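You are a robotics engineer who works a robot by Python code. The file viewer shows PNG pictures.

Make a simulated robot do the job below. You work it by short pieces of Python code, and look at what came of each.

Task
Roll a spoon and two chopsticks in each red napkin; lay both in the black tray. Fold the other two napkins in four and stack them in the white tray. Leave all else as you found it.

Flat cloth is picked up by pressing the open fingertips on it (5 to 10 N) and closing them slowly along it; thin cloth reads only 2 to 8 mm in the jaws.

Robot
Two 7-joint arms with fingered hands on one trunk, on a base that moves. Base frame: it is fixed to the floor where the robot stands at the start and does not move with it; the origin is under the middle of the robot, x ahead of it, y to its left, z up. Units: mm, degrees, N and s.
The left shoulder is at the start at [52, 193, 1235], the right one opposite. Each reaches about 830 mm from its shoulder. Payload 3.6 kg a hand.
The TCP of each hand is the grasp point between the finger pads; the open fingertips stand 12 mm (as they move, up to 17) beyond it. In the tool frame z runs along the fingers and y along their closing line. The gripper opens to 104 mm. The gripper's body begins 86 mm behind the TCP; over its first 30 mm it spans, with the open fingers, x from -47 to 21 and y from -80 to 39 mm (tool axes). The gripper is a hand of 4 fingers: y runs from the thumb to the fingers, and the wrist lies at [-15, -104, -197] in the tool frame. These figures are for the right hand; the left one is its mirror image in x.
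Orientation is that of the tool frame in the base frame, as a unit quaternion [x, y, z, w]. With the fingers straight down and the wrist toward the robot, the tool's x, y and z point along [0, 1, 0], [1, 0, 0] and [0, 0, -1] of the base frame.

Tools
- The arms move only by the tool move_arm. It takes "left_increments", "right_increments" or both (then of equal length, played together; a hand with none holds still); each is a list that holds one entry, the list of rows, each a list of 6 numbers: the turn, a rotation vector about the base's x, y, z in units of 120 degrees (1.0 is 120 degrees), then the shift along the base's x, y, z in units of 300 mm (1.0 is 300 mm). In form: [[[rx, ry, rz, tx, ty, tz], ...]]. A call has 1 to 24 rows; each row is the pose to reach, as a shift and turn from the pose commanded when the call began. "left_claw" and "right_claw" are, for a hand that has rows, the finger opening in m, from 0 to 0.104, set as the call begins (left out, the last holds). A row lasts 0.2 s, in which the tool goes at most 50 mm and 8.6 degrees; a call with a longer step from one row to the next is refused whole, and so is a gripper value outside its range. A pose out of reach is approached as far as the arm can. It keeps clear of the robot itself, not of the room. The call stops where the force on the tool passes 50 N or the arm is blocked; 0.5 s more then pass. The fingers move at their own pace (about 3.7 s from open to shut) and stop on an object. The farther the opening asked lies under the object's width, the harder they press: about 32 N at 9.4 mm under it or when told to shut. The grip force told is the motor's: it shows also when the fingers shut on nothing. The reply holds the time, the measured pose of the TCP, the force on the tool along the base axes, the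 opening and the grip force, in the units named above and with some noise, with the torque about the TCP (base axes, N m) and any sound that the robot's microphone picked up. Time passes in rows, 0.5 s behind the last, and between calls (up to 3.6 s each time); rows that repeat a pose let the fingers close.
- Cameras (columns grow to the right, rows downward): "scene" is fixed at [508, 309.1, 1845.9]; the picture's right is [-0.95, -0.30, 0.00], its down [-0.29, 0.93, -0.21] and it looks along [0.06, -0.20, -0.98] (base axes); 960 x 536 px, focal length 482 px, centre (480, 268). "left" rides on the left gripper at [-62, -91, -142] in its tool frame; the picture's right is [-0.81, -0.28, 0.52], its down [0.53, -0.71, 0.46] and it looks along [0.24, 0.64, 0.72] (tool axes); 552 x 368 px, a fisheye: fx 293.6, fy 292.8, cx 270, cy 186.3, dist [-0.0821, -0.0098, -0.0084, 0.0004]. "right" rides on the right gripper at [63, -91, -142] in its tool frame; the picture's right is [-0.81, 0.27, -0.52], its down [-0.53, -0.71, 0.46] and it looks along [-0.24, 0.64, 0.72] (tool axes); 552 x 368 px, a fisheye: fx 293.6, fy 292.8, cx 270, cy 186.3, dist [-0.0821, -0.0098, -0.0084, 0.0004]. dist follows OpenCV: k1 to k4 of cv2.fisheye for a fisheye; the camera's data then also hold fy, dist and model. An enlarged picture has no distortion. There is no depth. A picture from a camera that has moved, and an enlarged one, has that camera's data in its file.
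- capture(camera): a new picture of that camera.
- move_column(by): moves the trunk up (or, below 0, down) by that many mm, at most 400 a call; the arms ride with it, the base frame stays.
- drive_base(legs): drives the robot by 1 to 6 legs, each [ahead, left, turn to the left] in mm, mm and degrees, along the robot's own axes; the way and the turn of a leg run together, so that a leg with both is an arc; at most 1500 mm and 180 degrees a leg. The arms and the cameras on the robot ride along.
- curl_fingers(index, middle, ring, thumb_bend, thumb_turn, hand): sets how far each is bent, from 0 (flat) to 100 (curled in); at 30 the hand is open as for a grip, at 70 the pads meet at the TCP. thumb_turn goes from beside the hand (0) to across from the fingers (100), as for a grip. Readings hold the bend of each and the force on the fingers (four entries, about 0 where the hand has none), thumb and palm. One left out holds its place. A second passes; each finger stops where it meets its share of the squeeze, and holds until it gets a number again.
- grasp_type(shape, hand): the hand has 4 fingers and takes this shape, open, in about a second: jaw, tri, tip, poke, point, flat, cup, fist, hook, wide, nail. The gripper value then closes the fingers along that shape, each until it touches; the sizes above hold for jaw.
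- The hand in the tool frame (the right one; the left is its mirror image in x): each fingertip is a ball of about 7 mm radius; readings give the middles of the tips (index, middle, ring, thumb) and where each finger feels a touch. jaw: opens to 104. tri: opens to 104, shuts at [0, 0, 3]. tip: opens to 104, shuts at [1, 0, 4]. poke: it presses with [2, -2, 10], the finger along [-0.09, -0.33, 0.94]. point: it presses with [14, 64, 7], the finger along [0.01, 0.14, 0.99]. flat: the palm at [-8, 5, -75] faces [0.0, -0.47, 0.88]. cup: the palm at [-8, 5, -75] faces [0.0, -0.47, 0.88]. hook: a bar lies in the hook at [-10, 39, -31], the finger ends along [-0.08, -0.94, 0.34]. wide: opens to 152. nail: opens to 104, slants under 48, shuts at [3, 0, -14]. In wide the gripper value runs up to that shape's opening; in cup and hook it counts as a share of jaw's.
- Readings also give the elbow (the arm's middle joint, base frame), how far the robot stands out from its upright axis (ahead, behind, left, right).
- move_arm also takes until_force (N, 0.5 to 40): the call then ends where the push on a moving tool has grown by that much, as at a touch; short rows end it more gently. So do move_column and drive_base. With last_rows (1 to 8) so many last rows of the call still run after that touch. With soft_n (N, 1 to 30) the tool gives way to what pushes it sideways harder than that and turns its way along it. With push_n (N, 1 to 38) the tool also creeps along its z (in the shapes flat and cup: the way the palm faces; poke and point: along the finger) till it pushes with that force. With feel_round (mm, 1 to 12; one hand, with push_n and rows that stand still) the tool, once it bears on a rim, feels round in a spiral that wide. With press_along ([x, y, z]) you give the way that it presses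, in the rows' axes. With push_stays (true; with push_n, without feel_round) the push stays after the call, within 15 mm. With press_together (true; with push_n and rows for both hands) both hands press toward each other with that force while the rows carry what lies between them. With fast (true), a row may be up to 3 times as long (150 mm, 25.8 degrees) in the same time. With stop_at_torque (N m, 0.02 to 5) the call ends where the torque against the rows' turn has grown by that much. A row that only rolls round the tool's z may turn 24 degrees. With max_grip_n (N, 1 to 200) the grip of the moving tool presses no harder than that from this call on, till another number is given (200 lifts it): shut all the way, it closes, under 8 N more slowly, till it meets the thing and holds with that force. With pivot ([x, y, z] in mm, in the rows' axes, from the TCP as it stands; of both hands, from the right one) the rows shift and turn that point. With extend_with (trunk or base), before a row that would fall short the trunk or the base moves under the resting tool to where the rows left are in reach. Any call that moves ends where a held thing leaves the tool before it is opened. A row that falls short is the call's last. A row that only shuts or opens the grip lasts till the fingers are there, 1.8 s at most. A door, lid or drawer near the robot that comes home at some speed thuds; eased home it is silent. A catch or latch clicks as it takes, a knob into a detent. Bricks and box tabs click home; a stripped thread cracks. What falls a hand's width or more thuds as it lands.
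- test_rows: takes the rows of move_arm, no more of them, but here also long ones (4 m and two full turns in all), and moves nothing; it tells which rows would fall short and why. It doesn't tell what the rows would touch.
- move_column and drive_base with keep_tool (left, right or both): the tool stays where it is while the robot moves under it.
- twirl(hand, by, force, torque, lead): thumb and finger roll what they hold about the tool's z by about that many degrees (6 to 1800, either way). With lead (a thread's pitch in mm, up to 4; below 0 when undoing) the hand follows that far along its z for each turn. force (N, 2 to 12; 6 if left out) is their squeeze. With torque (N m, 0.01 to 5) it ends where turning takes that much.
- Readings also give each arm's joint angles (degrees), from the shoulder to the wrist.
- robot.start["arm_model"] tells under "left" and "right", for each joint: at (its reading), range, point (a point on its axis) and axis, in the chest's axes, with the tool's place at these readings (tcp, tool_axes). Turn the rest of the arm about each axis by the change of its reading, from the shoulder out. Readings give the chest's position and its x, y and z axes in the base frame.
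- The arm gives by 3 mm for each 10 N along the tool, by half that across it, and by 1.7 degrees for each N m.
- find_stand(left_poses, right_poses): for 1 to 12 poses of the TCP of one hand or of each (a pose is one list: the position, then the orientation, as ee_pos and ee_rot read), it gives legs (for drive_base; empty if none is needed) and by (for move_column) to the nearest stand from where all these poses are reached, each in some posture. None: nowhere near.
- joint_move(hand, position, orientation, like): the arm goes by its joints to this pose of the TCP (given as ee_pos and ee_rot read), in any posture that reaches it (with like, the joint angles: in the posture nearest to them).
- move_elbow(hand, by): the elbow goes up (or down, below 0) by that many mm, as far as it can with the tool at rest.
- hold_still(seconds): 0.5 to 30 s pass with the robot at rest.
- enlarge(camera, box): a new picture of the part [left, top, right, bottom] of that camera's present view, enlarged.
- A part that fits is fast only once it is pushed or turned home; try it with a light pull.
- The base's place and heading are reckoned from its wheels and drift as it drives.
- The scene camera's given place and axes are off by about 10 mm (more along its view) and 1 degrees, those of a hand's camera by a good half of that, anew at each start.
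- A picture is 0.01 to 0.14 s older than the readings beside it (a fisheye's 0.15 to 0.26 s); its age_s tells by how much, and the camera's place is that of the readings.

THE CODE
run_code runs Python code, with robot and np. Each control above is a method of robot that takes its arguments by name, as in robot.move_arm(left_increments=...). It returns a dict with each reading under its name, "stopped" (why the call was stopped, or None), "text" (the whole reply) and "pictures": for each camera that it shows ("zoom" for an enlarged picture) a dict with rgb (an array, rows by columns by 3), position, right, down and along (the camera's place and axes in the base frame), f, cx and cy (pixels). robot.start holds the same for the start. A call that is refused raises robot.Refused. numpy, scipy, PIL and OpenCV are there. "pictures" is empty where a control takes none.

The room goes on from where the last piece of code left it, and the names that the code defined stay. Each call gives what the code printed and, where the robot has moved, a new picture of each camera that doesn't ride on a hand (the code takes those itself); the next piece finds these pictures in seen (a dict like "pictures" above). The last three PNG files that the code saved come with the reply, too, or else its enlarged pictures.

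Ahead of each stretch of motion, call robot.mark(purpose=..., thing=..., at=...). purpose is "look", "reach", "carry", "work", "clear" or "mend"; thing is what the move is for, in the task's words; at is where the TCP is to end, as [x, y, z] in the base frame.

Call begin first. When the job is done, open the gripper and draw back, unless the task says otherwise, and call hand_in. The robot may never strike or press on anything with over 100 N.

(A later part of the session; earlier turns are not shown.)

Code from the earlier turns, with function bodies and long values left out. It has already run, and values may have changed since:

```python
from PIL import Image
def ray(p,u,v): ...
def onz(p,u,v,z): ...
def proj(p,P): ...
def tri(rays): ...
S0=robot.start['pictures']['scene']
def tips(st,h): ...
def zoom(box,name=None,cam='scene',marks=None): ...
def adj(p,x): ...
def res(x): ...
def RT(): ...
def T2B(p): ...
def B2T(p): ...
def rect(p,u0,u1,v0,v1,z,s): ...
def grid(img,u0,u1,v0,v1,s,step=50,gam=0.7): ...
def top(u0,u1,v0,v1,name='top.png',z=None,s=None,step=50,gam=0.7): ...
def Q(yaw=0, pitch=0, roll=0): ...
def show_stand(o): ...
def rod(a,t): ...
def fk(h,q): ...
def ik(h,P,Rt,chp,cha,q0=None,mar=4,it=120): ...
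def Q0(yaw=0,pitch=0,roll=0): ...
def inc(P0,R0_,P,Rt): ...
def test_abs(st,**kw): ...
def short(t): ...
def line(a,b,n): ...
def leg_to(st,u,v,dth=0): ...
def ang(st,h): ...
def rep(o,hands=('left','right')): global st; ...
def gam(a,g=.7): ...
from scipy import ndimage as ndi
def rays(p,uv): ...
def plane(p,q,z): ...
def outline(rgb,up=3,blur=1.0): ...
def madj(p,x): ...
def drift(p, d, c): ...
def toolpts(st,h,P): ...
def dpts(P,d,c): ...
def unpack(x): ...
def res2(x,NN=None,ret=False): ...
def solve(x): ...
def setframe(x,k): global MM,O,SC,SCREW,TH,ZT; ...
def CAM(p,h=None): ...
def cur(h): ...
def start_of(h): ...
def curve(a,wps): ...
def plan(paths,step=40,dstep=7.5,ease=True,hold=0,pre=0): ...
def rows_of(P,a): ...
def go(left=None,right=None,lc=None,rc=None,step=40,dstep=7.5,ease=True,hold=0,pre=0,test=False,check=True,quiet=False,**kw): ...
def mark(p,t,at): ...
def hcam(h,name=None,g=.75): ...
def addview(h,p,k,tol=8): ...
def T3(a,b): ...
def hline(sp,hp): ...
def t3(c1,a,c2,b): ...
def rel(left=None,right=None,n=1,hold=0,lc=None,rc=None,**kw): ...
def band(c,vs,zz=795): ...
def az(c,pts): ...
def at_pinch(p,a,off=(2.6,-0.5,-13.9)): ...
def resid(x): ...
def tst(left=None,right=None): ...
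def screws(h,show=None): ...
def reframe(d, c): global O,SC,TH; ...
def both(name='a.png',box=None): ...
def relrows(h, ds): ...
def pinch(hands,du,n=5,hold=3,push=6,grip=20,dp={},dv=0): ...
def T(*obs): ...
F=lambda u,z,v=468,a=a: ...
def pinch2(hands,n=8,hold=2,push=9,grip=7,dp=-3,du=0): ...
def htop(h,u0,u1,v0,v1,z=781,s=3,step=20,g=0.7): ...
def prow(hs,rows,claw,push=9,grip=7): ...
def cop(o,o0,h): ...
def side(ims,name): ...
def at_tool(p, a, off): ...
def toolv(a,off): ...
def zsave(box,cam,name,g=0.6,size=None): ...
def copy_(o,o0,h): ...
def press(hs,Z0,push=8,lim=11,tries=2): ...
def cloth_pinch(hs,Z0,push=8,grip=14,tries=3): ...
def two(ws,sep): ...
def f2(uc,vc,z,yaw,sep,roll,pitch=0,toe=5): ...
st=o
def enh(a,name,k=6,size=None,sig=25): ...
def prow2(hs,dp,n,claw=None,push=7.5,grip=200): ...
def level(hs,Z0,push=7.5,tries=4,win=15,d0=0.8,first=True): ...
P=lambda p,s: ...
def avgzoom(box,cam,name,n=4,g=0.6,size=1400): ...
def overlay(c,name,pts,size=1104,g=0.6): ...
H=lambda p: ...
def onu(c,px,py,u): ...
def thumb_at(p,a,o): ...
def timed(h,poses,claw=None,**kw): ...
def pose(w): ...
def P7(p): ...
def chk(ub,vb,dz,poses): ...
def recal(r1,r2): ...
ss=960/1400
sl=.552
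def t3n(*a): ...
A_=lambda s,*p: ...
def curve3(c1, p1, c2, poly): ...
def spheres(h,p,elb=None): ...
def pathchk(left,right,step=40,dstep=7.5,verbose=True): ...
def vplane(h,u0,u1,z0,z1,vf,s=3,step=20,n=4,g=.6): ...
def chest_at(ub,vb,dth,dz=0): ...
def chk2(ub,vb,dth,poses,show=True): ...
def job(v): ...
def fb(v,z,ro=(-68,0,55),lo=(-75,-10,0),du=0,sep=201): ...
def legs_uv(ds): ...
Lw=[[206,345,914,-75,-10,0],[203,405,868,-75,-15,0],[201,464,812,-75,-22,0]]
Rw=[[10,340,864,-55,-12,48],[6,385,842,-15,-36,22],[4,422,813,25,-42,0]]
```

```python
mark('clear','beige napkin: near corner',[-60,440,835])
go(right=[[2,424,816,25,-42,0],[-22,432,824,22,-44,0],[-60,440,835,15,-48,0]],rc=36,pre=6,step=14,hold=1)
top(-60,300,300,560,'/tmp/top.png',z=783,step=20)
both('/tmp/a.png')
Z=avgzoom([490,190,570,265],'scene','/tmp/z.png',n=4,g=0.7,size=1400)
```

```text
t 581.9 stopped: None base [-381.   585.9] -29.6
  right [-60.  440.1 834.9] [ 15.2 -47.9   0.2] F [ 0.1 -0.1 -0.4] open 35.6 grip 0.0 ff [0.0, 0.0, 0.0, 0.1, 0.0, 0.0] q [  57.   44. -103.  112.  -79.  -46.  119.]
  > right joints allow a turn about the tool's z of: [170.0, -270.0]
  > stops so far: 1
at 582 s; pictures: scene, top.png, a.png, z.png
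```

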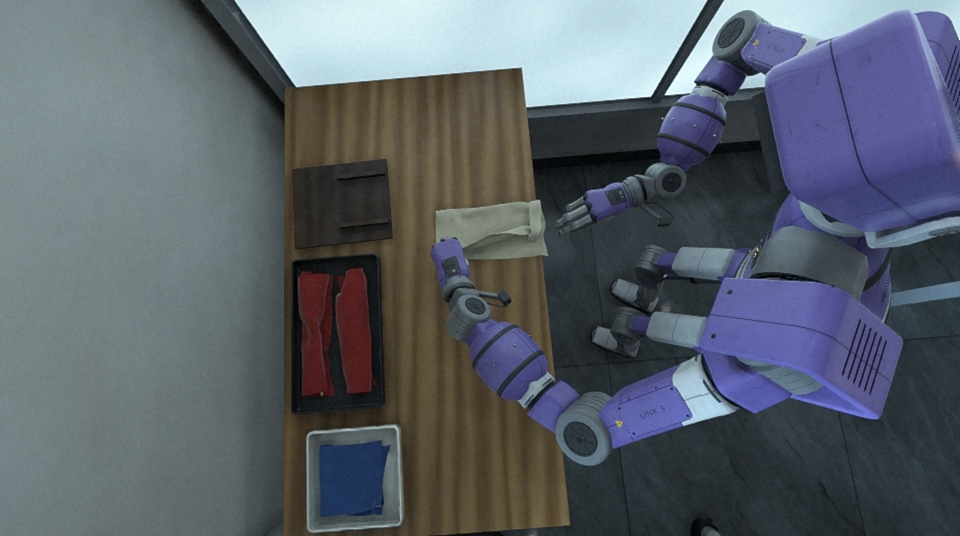

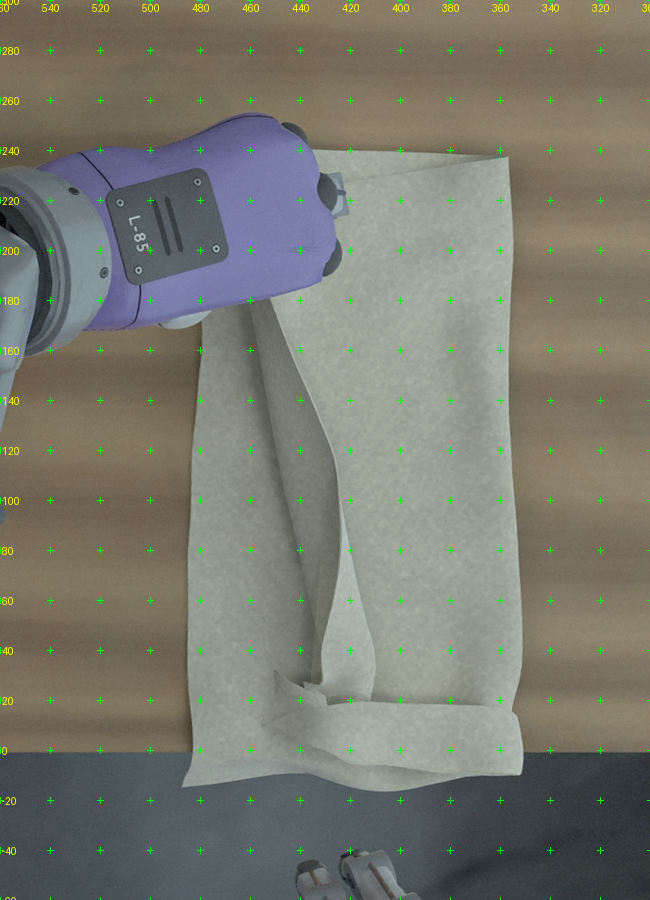

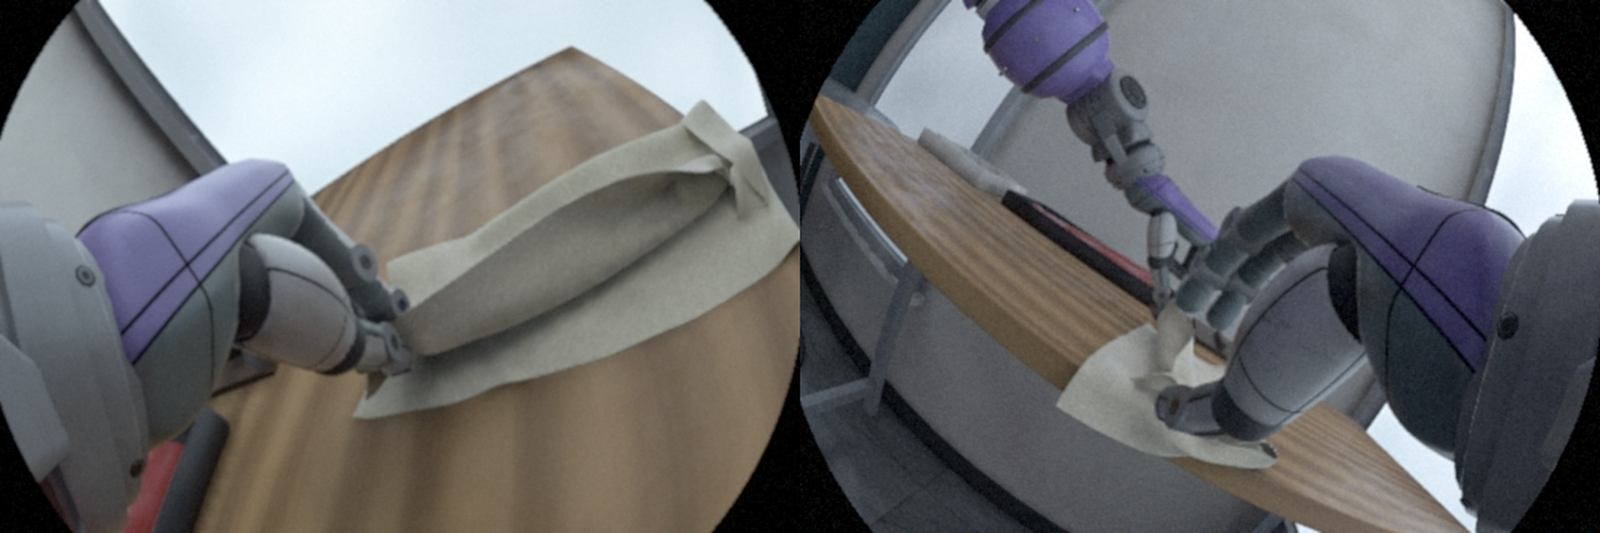

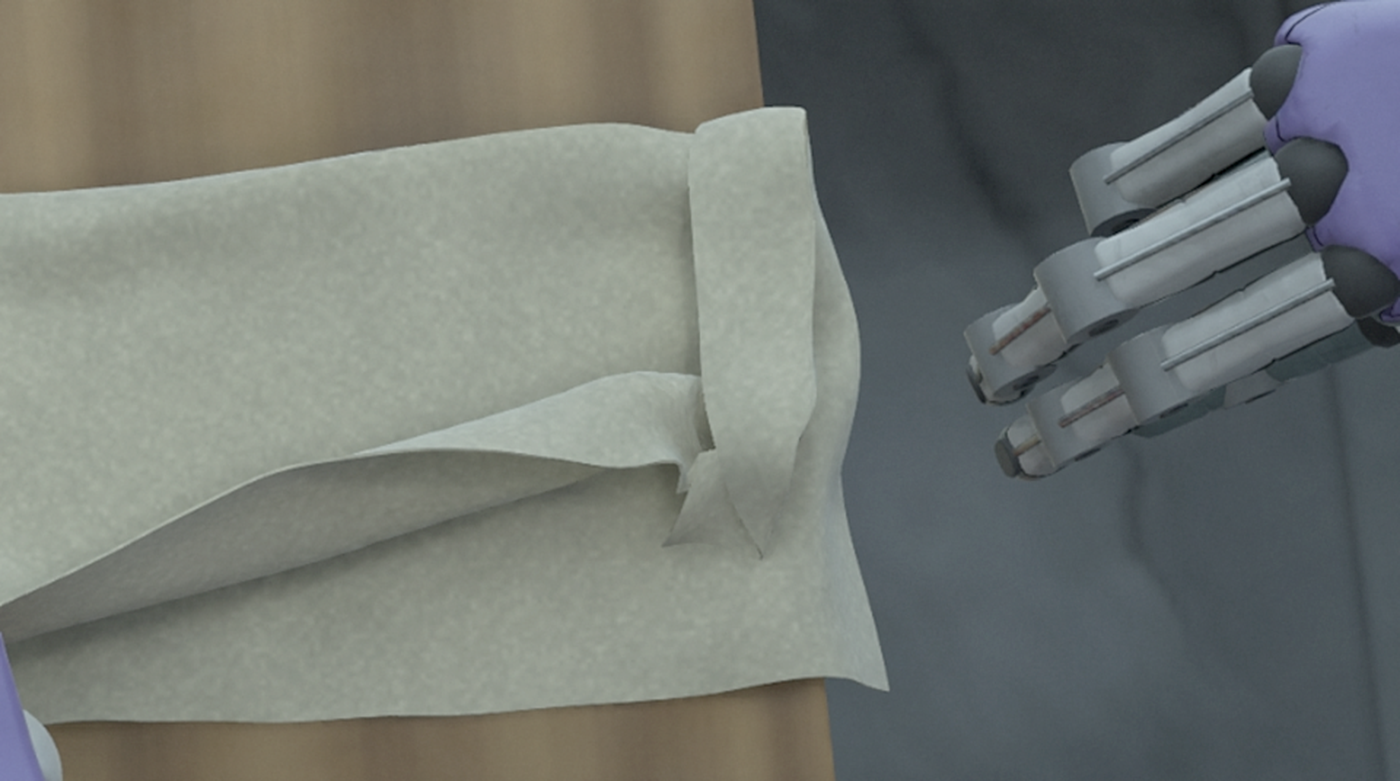

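```python
c_=proj(CAM(S0),T2B([[15,430,795]]))[0];print(c_)
Z=avgzoom([c_[0]-22,c_[1]-16,c_[0]+22,c_[1]+16],'scene','/tmp/z.png',n=12,g=1.0,size=1400)
def enh2(name):
    a=np.array(Image.open(name)).astype(np.float32);g_=a.mean(2);m=ndi.gaussian_filter(g_,60)
    b=np.clip(128+(g_-m)*4,0,255);Image.fromarray(b.astype(np.uint8)).save(name)
enh2('/tmp/z.png')
ZL=avgzoom([465,80,545,170],'left','/tmp/l.png',n=10,g=0.7,size=1000)
ZR=avgzoom([200,200,300,300],'right','/tmp/r.png',n=10,g=0.9,size=1000)
```

```text
[533.2 231.9]
at 582 s; pictures: z.png, l.png, r.png
```

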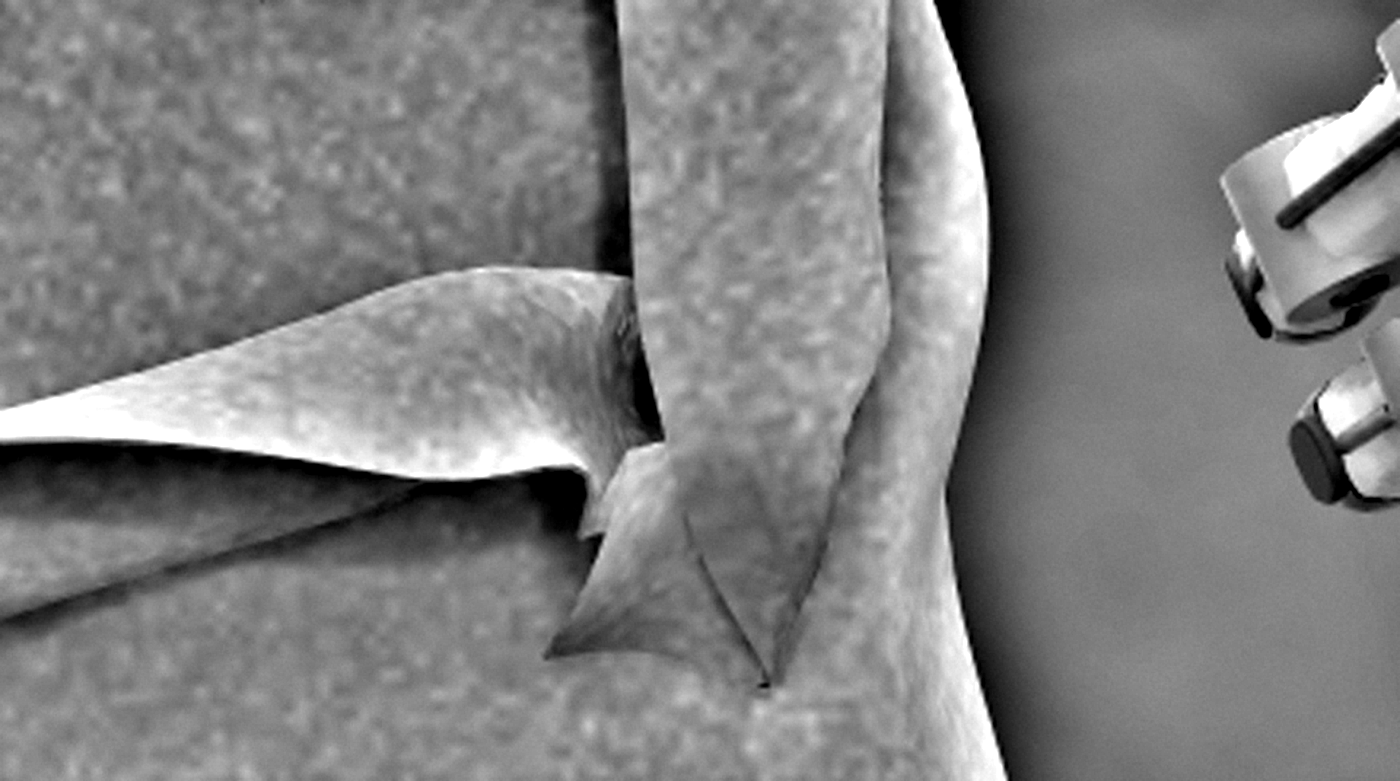

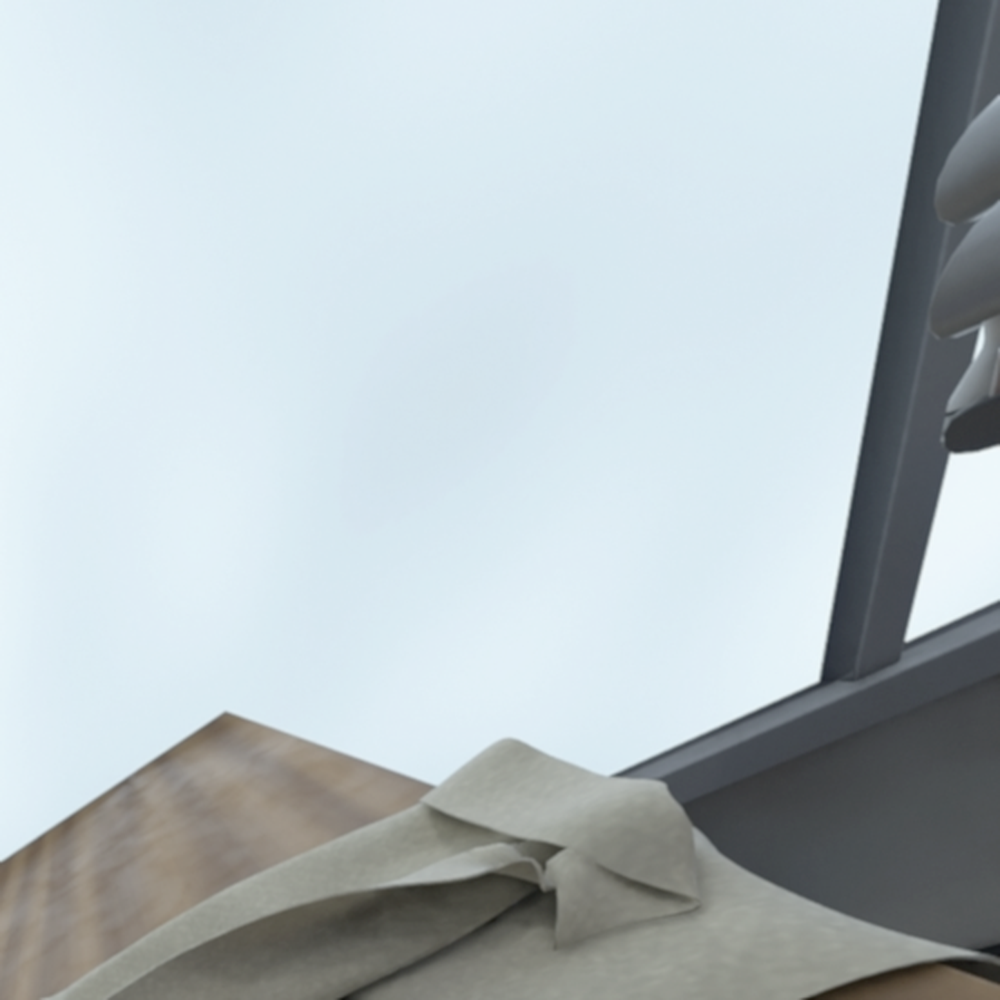

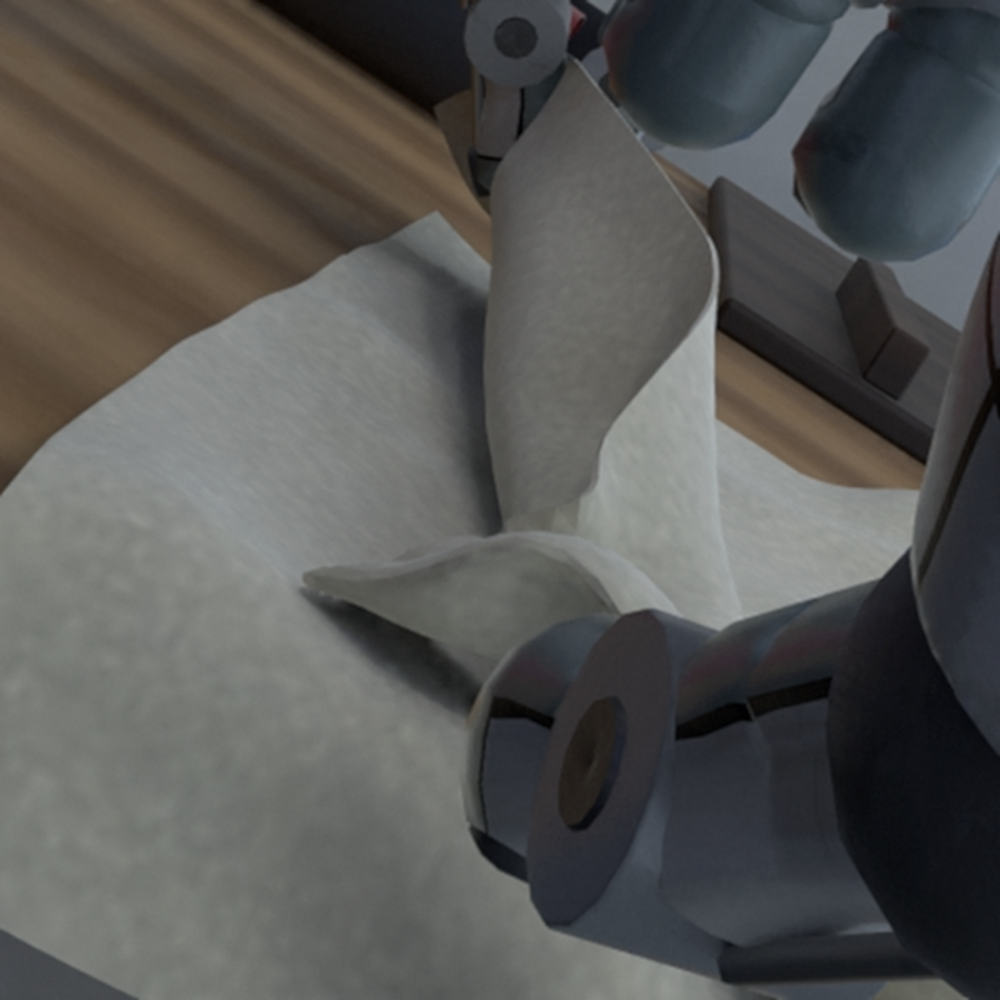

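```python
CS=CAM(Z);CL=CAM(ZL,'left');CR=CAM(ZR,'right')
for n_,a_,b_ in[('T1',(548,657),(555,948)),('T2',(768,688),(698,905)),('knot',(640,445),(562,850)),('jag',(585,535),(545,890)),('ridge',(888,320),(668,785)),('bandend',(620,0),(470,825))]:
    print(n_,t3(CS,A_(ss,*a_),CL,A_(sl,*b_)))
print('T2 r',t3(CS,A_(ss,768,688),CR,A_(sl,303,580)),'T1 r',t3(CS,A_(ss,548,657),CR,A_(sl,303,580)))
r1=screws('left');r2=screws('right')
```

```text
T1 (array([ 31.3, 450. , 780.6]), [0.0, 0.0])
T2 (array([ 10.4, 455.8, 784.2]), [0.0, 0.0])
knot (array([ 21.1, 434.2, 797.8]), [1.0, 1.0])
jag (array([ 27.6, 441. , 792.6]), [0.1, 0.1])
ridge (array([ -4.8, 423.4, 795.9]), [1.3, 1.3])
bandend (array([ 16.5, 385.3, 785.9]), [1.8, 1.8])
T2 r (array([ 10.4, 456.1, 784.3]), [0.2, 0.2]) T1 r (array([ 31. , 453. , 778.7]), [3.4, 3.4])
left seen - told [1.2 0.2 0. ] score 18.1 at [198.7 521.9 922.9]
right seen - told [ 0.6 -1.9  0. ] score 13.1 at [-151.8  400.8  909.7]
at 582 s; pictures: 1945_zoom.png, 1946_zoom.png
```

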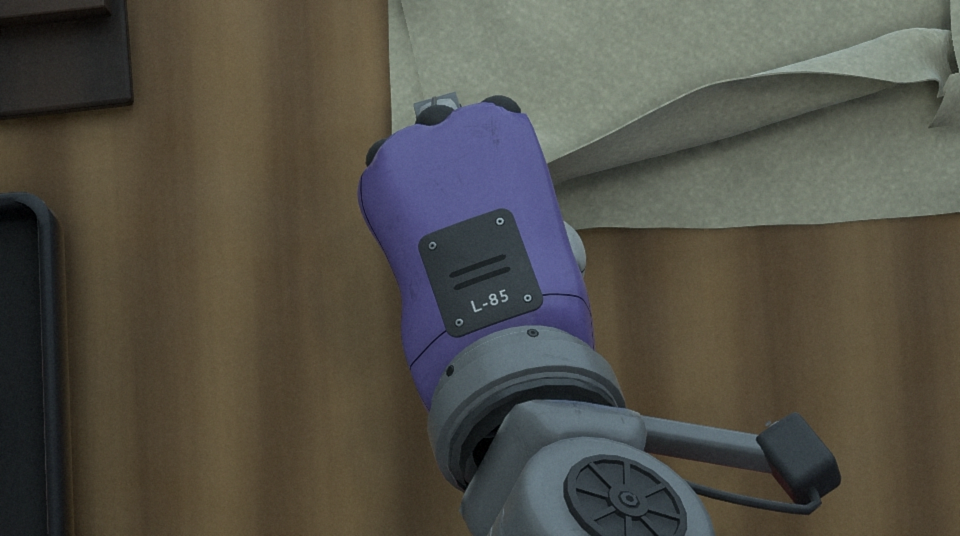

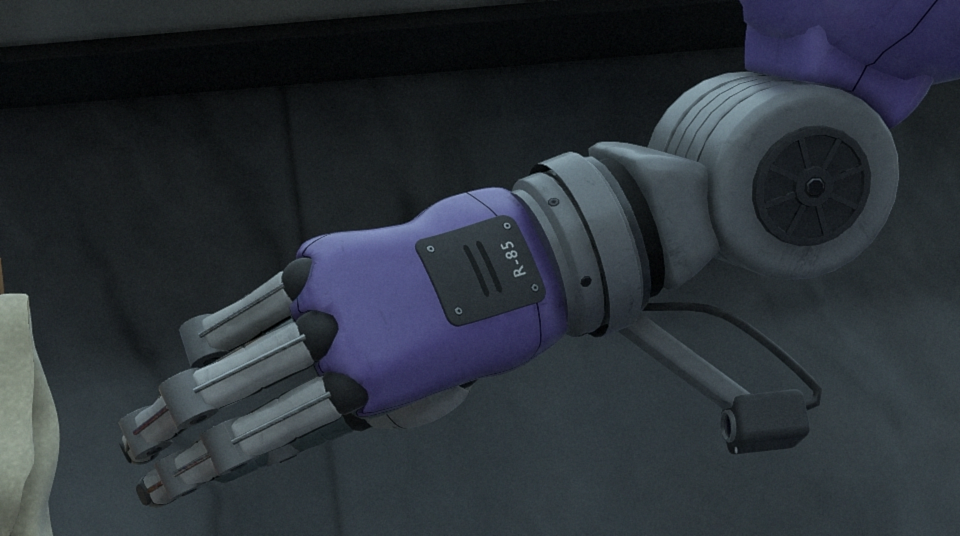

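```python
a_=(-12,-45,0)
p0=thumb_at([-30,447,800],a_,32);p1=thumb_at([-9,443,790.5],a_,32);print(p0,p1)
mark('mend','beige napkin: take the pleated corner again',p1)
go(right=[p0,p1],rc=32,step=14,hold=1)
print(B2T(tips(st,'right')))
ZR=avgzoom([190,190,330,320],'right','/tmp/r.png',n=6,g=0.8,size=1000)
ZL=avgzoom([465,80,545,170],'left','/tmp/l.png',n=6,g=0.7,size=1000)
Z=avgzoom([c_[0]-30,c_[1]-20,c_[0]+30,c_[1]+20],'scene','/tmp/z.png',n=6,g=0.8,size=1200)
```

```text
[np.float64(-14.921925327731081), np.float64(443.7950562910587), np.float64(818.9504617357994), -12, -45, 0] [np.float64(6.078074672268919), np.float64(439.7950562910587), np.float64(809.4504617357994), -12, -45, 0]
t 583.7 stopped: None base [-381.   585.9] -29.6
  right [  6.2 439.8 809.4] [-11.8 -44.7  -0.3] F [-0.1 -0.2 -0.3] open 33.8 grip 0.1 ff [0.0, 0.0, 0.0, 0.0, 0.1, 0.0] q [ 48.  24. -93. 100. -60. -68. 101.]
  > right joints allow a turn about the tool's z of: [110.0, -130.0]
  > stops so far: 1
[[ 26.7 445.1 822.3]
 [ 23.4 426.9 822.6]
 [-41.6 424.9 843.2]
 [ -8.4 442.3 790.2]]
at 584 s; pictures: scene, r.png, l.png, z.png
```

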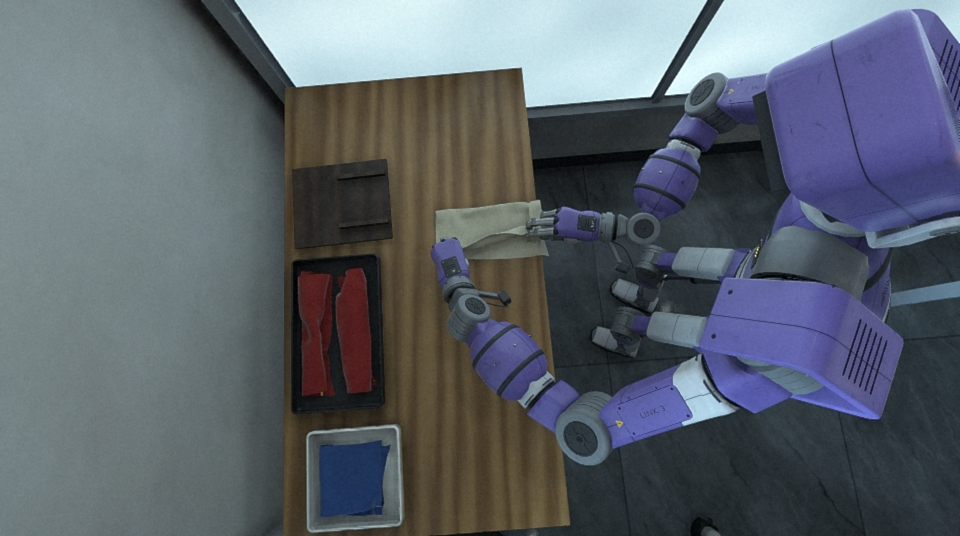

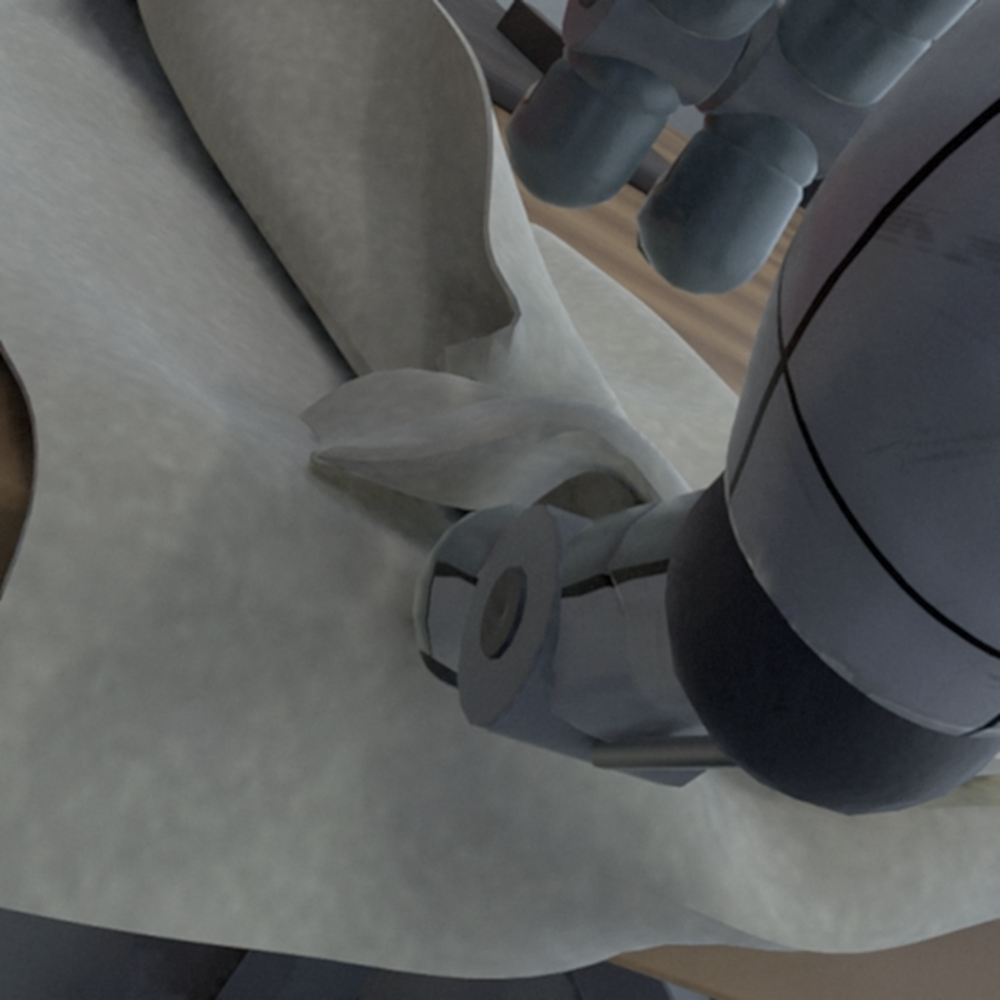

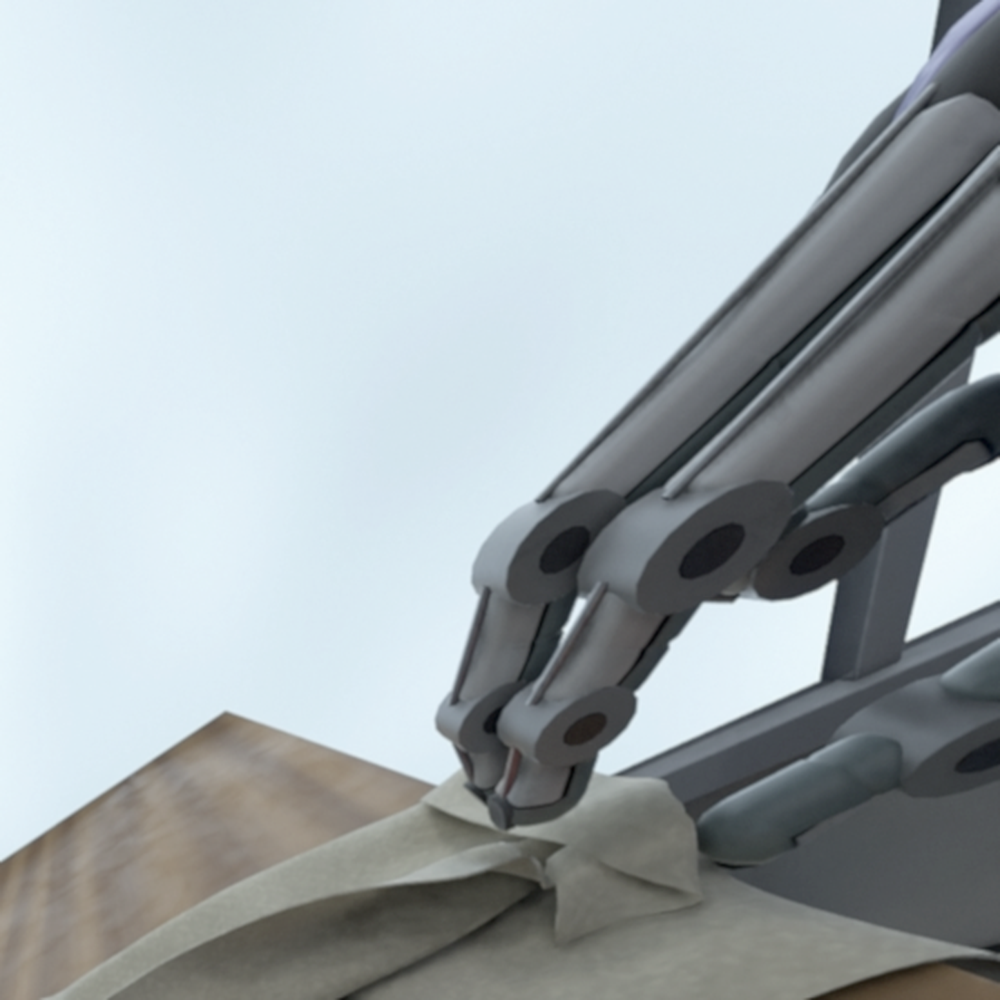

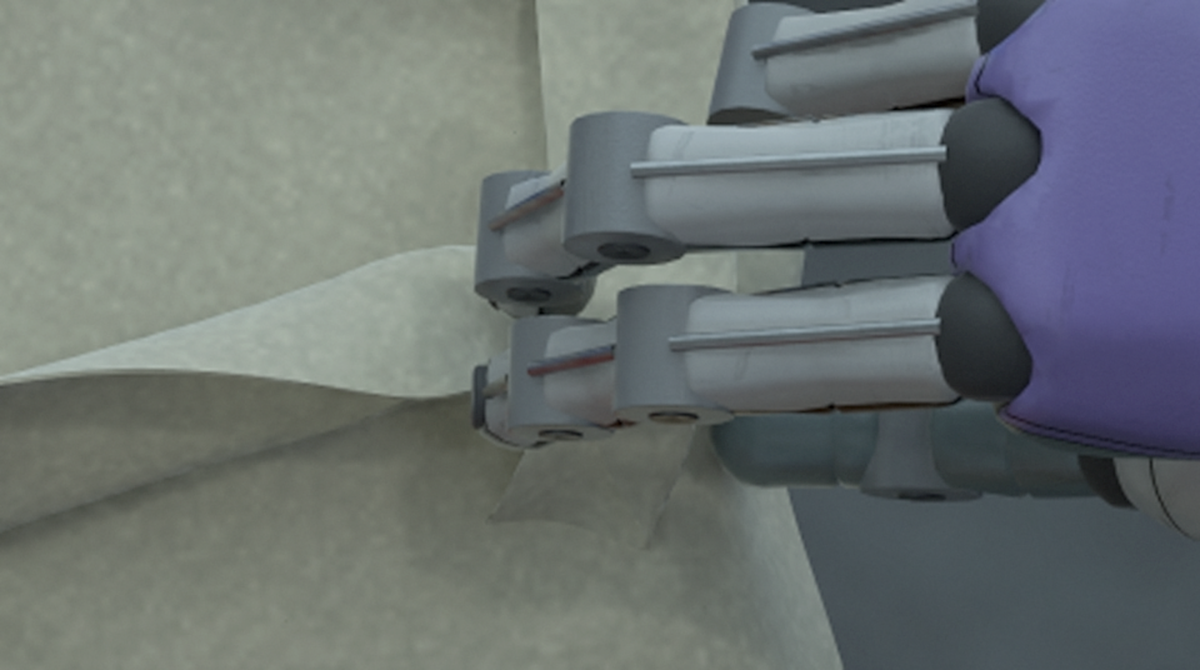

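```python
CS=CAM(Z);CL=CAM(ZL,'left');CR=CAM(ZR,'right')
hemL=np.array([(700,903),(698,865),(695,830),(680,800),(665,782),(620,777)])*sl
for p in[(312,457),(400,490),(480,510),(540,497),(600,472),(640,492)]: print(p,curve3(CR,np.array(p)*sl,CL,hemL))
```

```text
(312, 457) (array([ 10.8, 456.9, 785.6]), [0.0, 0.0])
(400, 490) (array([  6.2, 449.8, 788. ]), [0.1, 0.1])
(480, 510) (array([  2.5, 443.6, 790.9]), [0.1, 0.1])
(540, 497) (array([  1. , 439.9, 795.1]), [0.0, 0.0])
(600, 472) (array([  0.7, 436.3, 799.8]), [0.0, 0.0])
(640, 492) (array([ -0.8, 432.3, 800.3]), [0.0, 0.0])
at 584 s; pictures: none, as the robot has not moved
```

```python
mark('mend','beige napkin: take the pleated corner again',[9,436,797])
ps=[thumb_at([-8,438.5,789.6],a_,33),thumb_at([-1,438,789.6],a_,33),thumb_at([4,437.5,789.6],a_,33)]
timed('right',ps)
ps=[thumb_at([4.5,437.5,789.8],a_,o_) for o_ in(28,22.5,17,11,5.5,0,0,0)]
o=timed('right',ps,claw=0,max_grip_n=12);print(B2T(tips(st,'right')),o['right_fingertips'])
ZR=avgzoom([190,190,330,320],'right','/tmp/r.png',n=4,g=0.8,size=1000)
ZL=avgzoom([465,80,545,170],'left','/tmp/l.png',n=4,g=0.7,size=1000)
Z=avgzoom([c_[0]-30,c_[1]-20,c_[0]+30,c_[1]+20],'scene','/tmp/z.png',n=4,g=0.8,size=1200)
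```

```text
t 584.8 stopped: None base [-381.   585.9] -29.6
  right [ 19.4 434.8 809.5] [-11.8 -44.8  -0.2] F [-0.1  0.  -0.2] open 33.8 grip 0.0 ff [0.0, 0.1, 0.0, 0.1, 0.0, 0.1] q [ 49.  23. -92.  99. -60. -66. 101.]
  > right joints allow a turn about the tool's z of: [120.0, -130.0]
  > stops so far: 1
t 586.9 stopped: None base [-381.   585.9] -29.6
  right [  8.1 436.5 798.4] [-11.8 -44.8  -0.2] F [0.3 0.1 0.6] open 0.0 grip 11.4 ff [0.1, 0.0, 0.1, 0.0, 0.4, 0.0] q [ 48.  23. -94.  98. -61. -68. 103.]
  > right joints allow a turn about the tool's z of: [120.0, -130.0]
  > stops so far: 1
[[ 14.9 444.9 796.8]
 [ 12.  427.8 797.6]
 [-39.8 421.6 832.1]
 [  4.3 437.2 789.1]] [[9.6, 2.4, 4.6], [-7.7, 3.4, 4.5], [-24.6, -7.3, -54.7], [-0.1, -9.3, 3.9]]
at 587 s; pictures: scene, r.png, l.png, z.png
```

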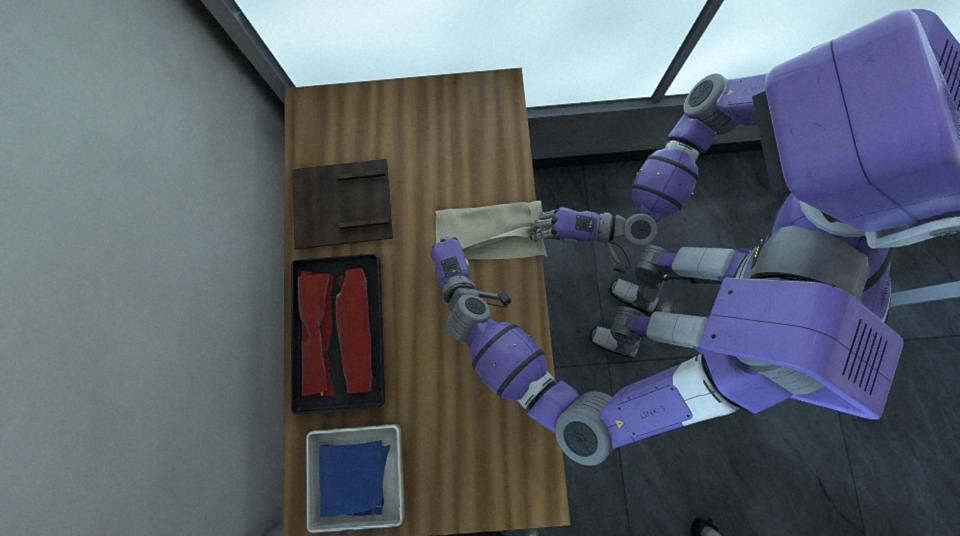

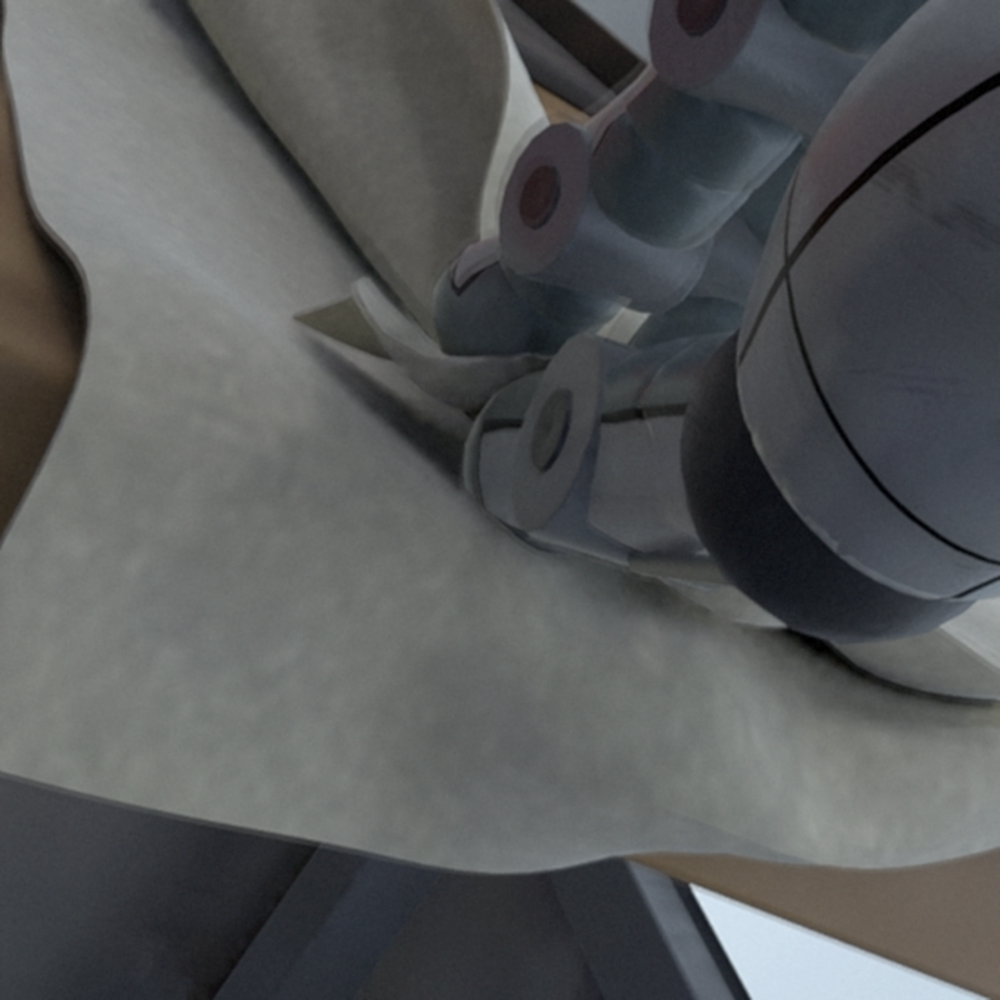

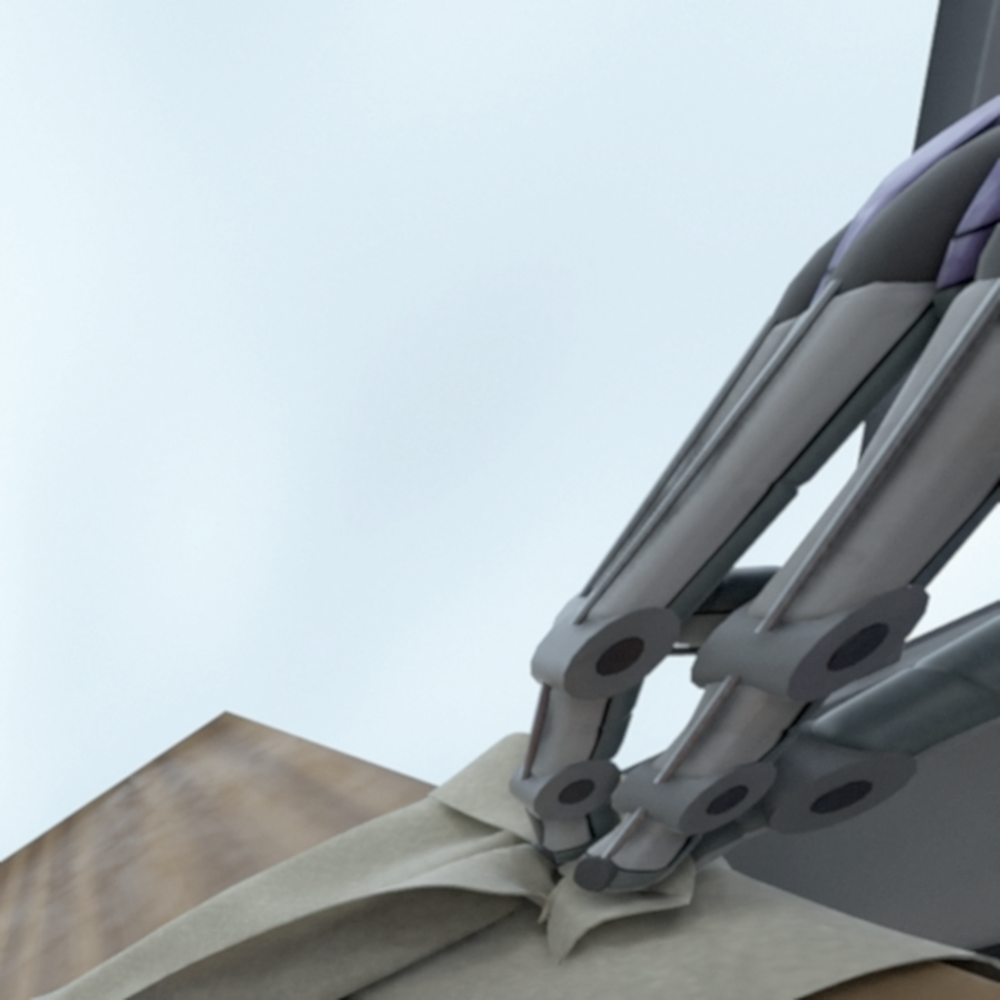

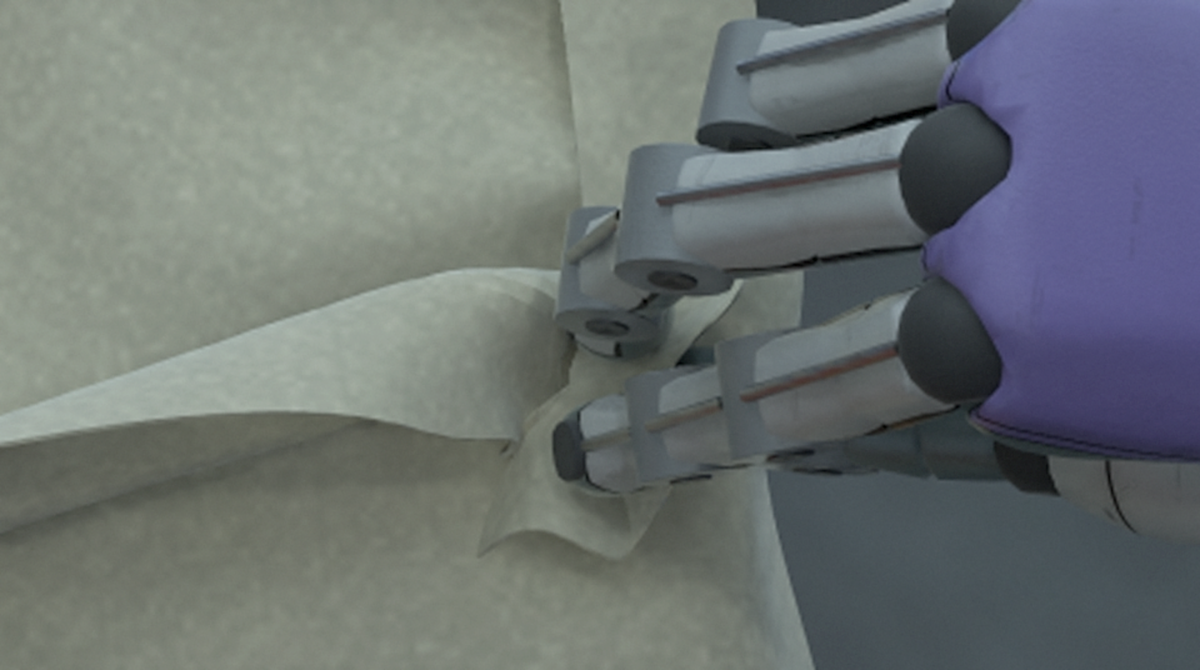

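```python
mark('mend','beige napkin: pull the pleat out of the held hem',[-10,455,808])
Lw=[[203,465,812,-75,-22,0],[221,467,812,-75,-22,0]]
Rw=[[5,444,808,-10,-45,0],[-10,456,810,-6,-45,0]]
go(left=Lw,right=Rw,step=3,hold=2,until_force=5)
print(np.linalg.norm(cur('left')[:3]-cur('right')[:3]),st['left_fingertips'],st['right_fingertips'])
top(-60,300,300,560,'/tmp/top.png',z=783,step=20)
both('/tmp/a.png')
Z=avgzoom([490,190,570,265],'scene','/tmp/z.png',n=4,g=0.7,size=1400)
```

```text
t 590.7 stopped: None base [-381.   585.9] -29.6
  left [220.2 467.  811.8] [-74.9 -22.    0.1] F [-4.2 -0.9 -0.7] open 0.0 grip 13.8 ff [0.1, 0.1, 0.0, 0.1, 0.0, 0.0] q [ 52.  41. -42.  72.  99. -32. -59.]
  right [ -9.  456.3 810.4] [ -6.  -45.1   0. ] F [3.7 0.2 0.1] open 0.0 grip 11.6 ff [0.0, 0.0, 0.1, 0.0, 0.0, 0.0] q [ 48.  26. -96. 103. -63. -64. 102.]
  > left joints allow a turn about the tool's z of: [60.0, -10.0]
  > right joints allow a turn about the tool's z of: [110.0, -130.0]
  > stops so far: 1
229.38121108756926 [[-10.9, 2.0, 4.8], [8.7, 0.2, 4.9], [25.0, -4.1, -66.4], [0.0, -4.9, 4.8]] [[9.1, 1.8, 3.6], [-9.8, 1.0, 4.5], [-24.9, -5.2, -65.9], [0.1, -9.3, 3.4]]
at 591 s; pictures: scene, top.png, a.png, z.png
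```

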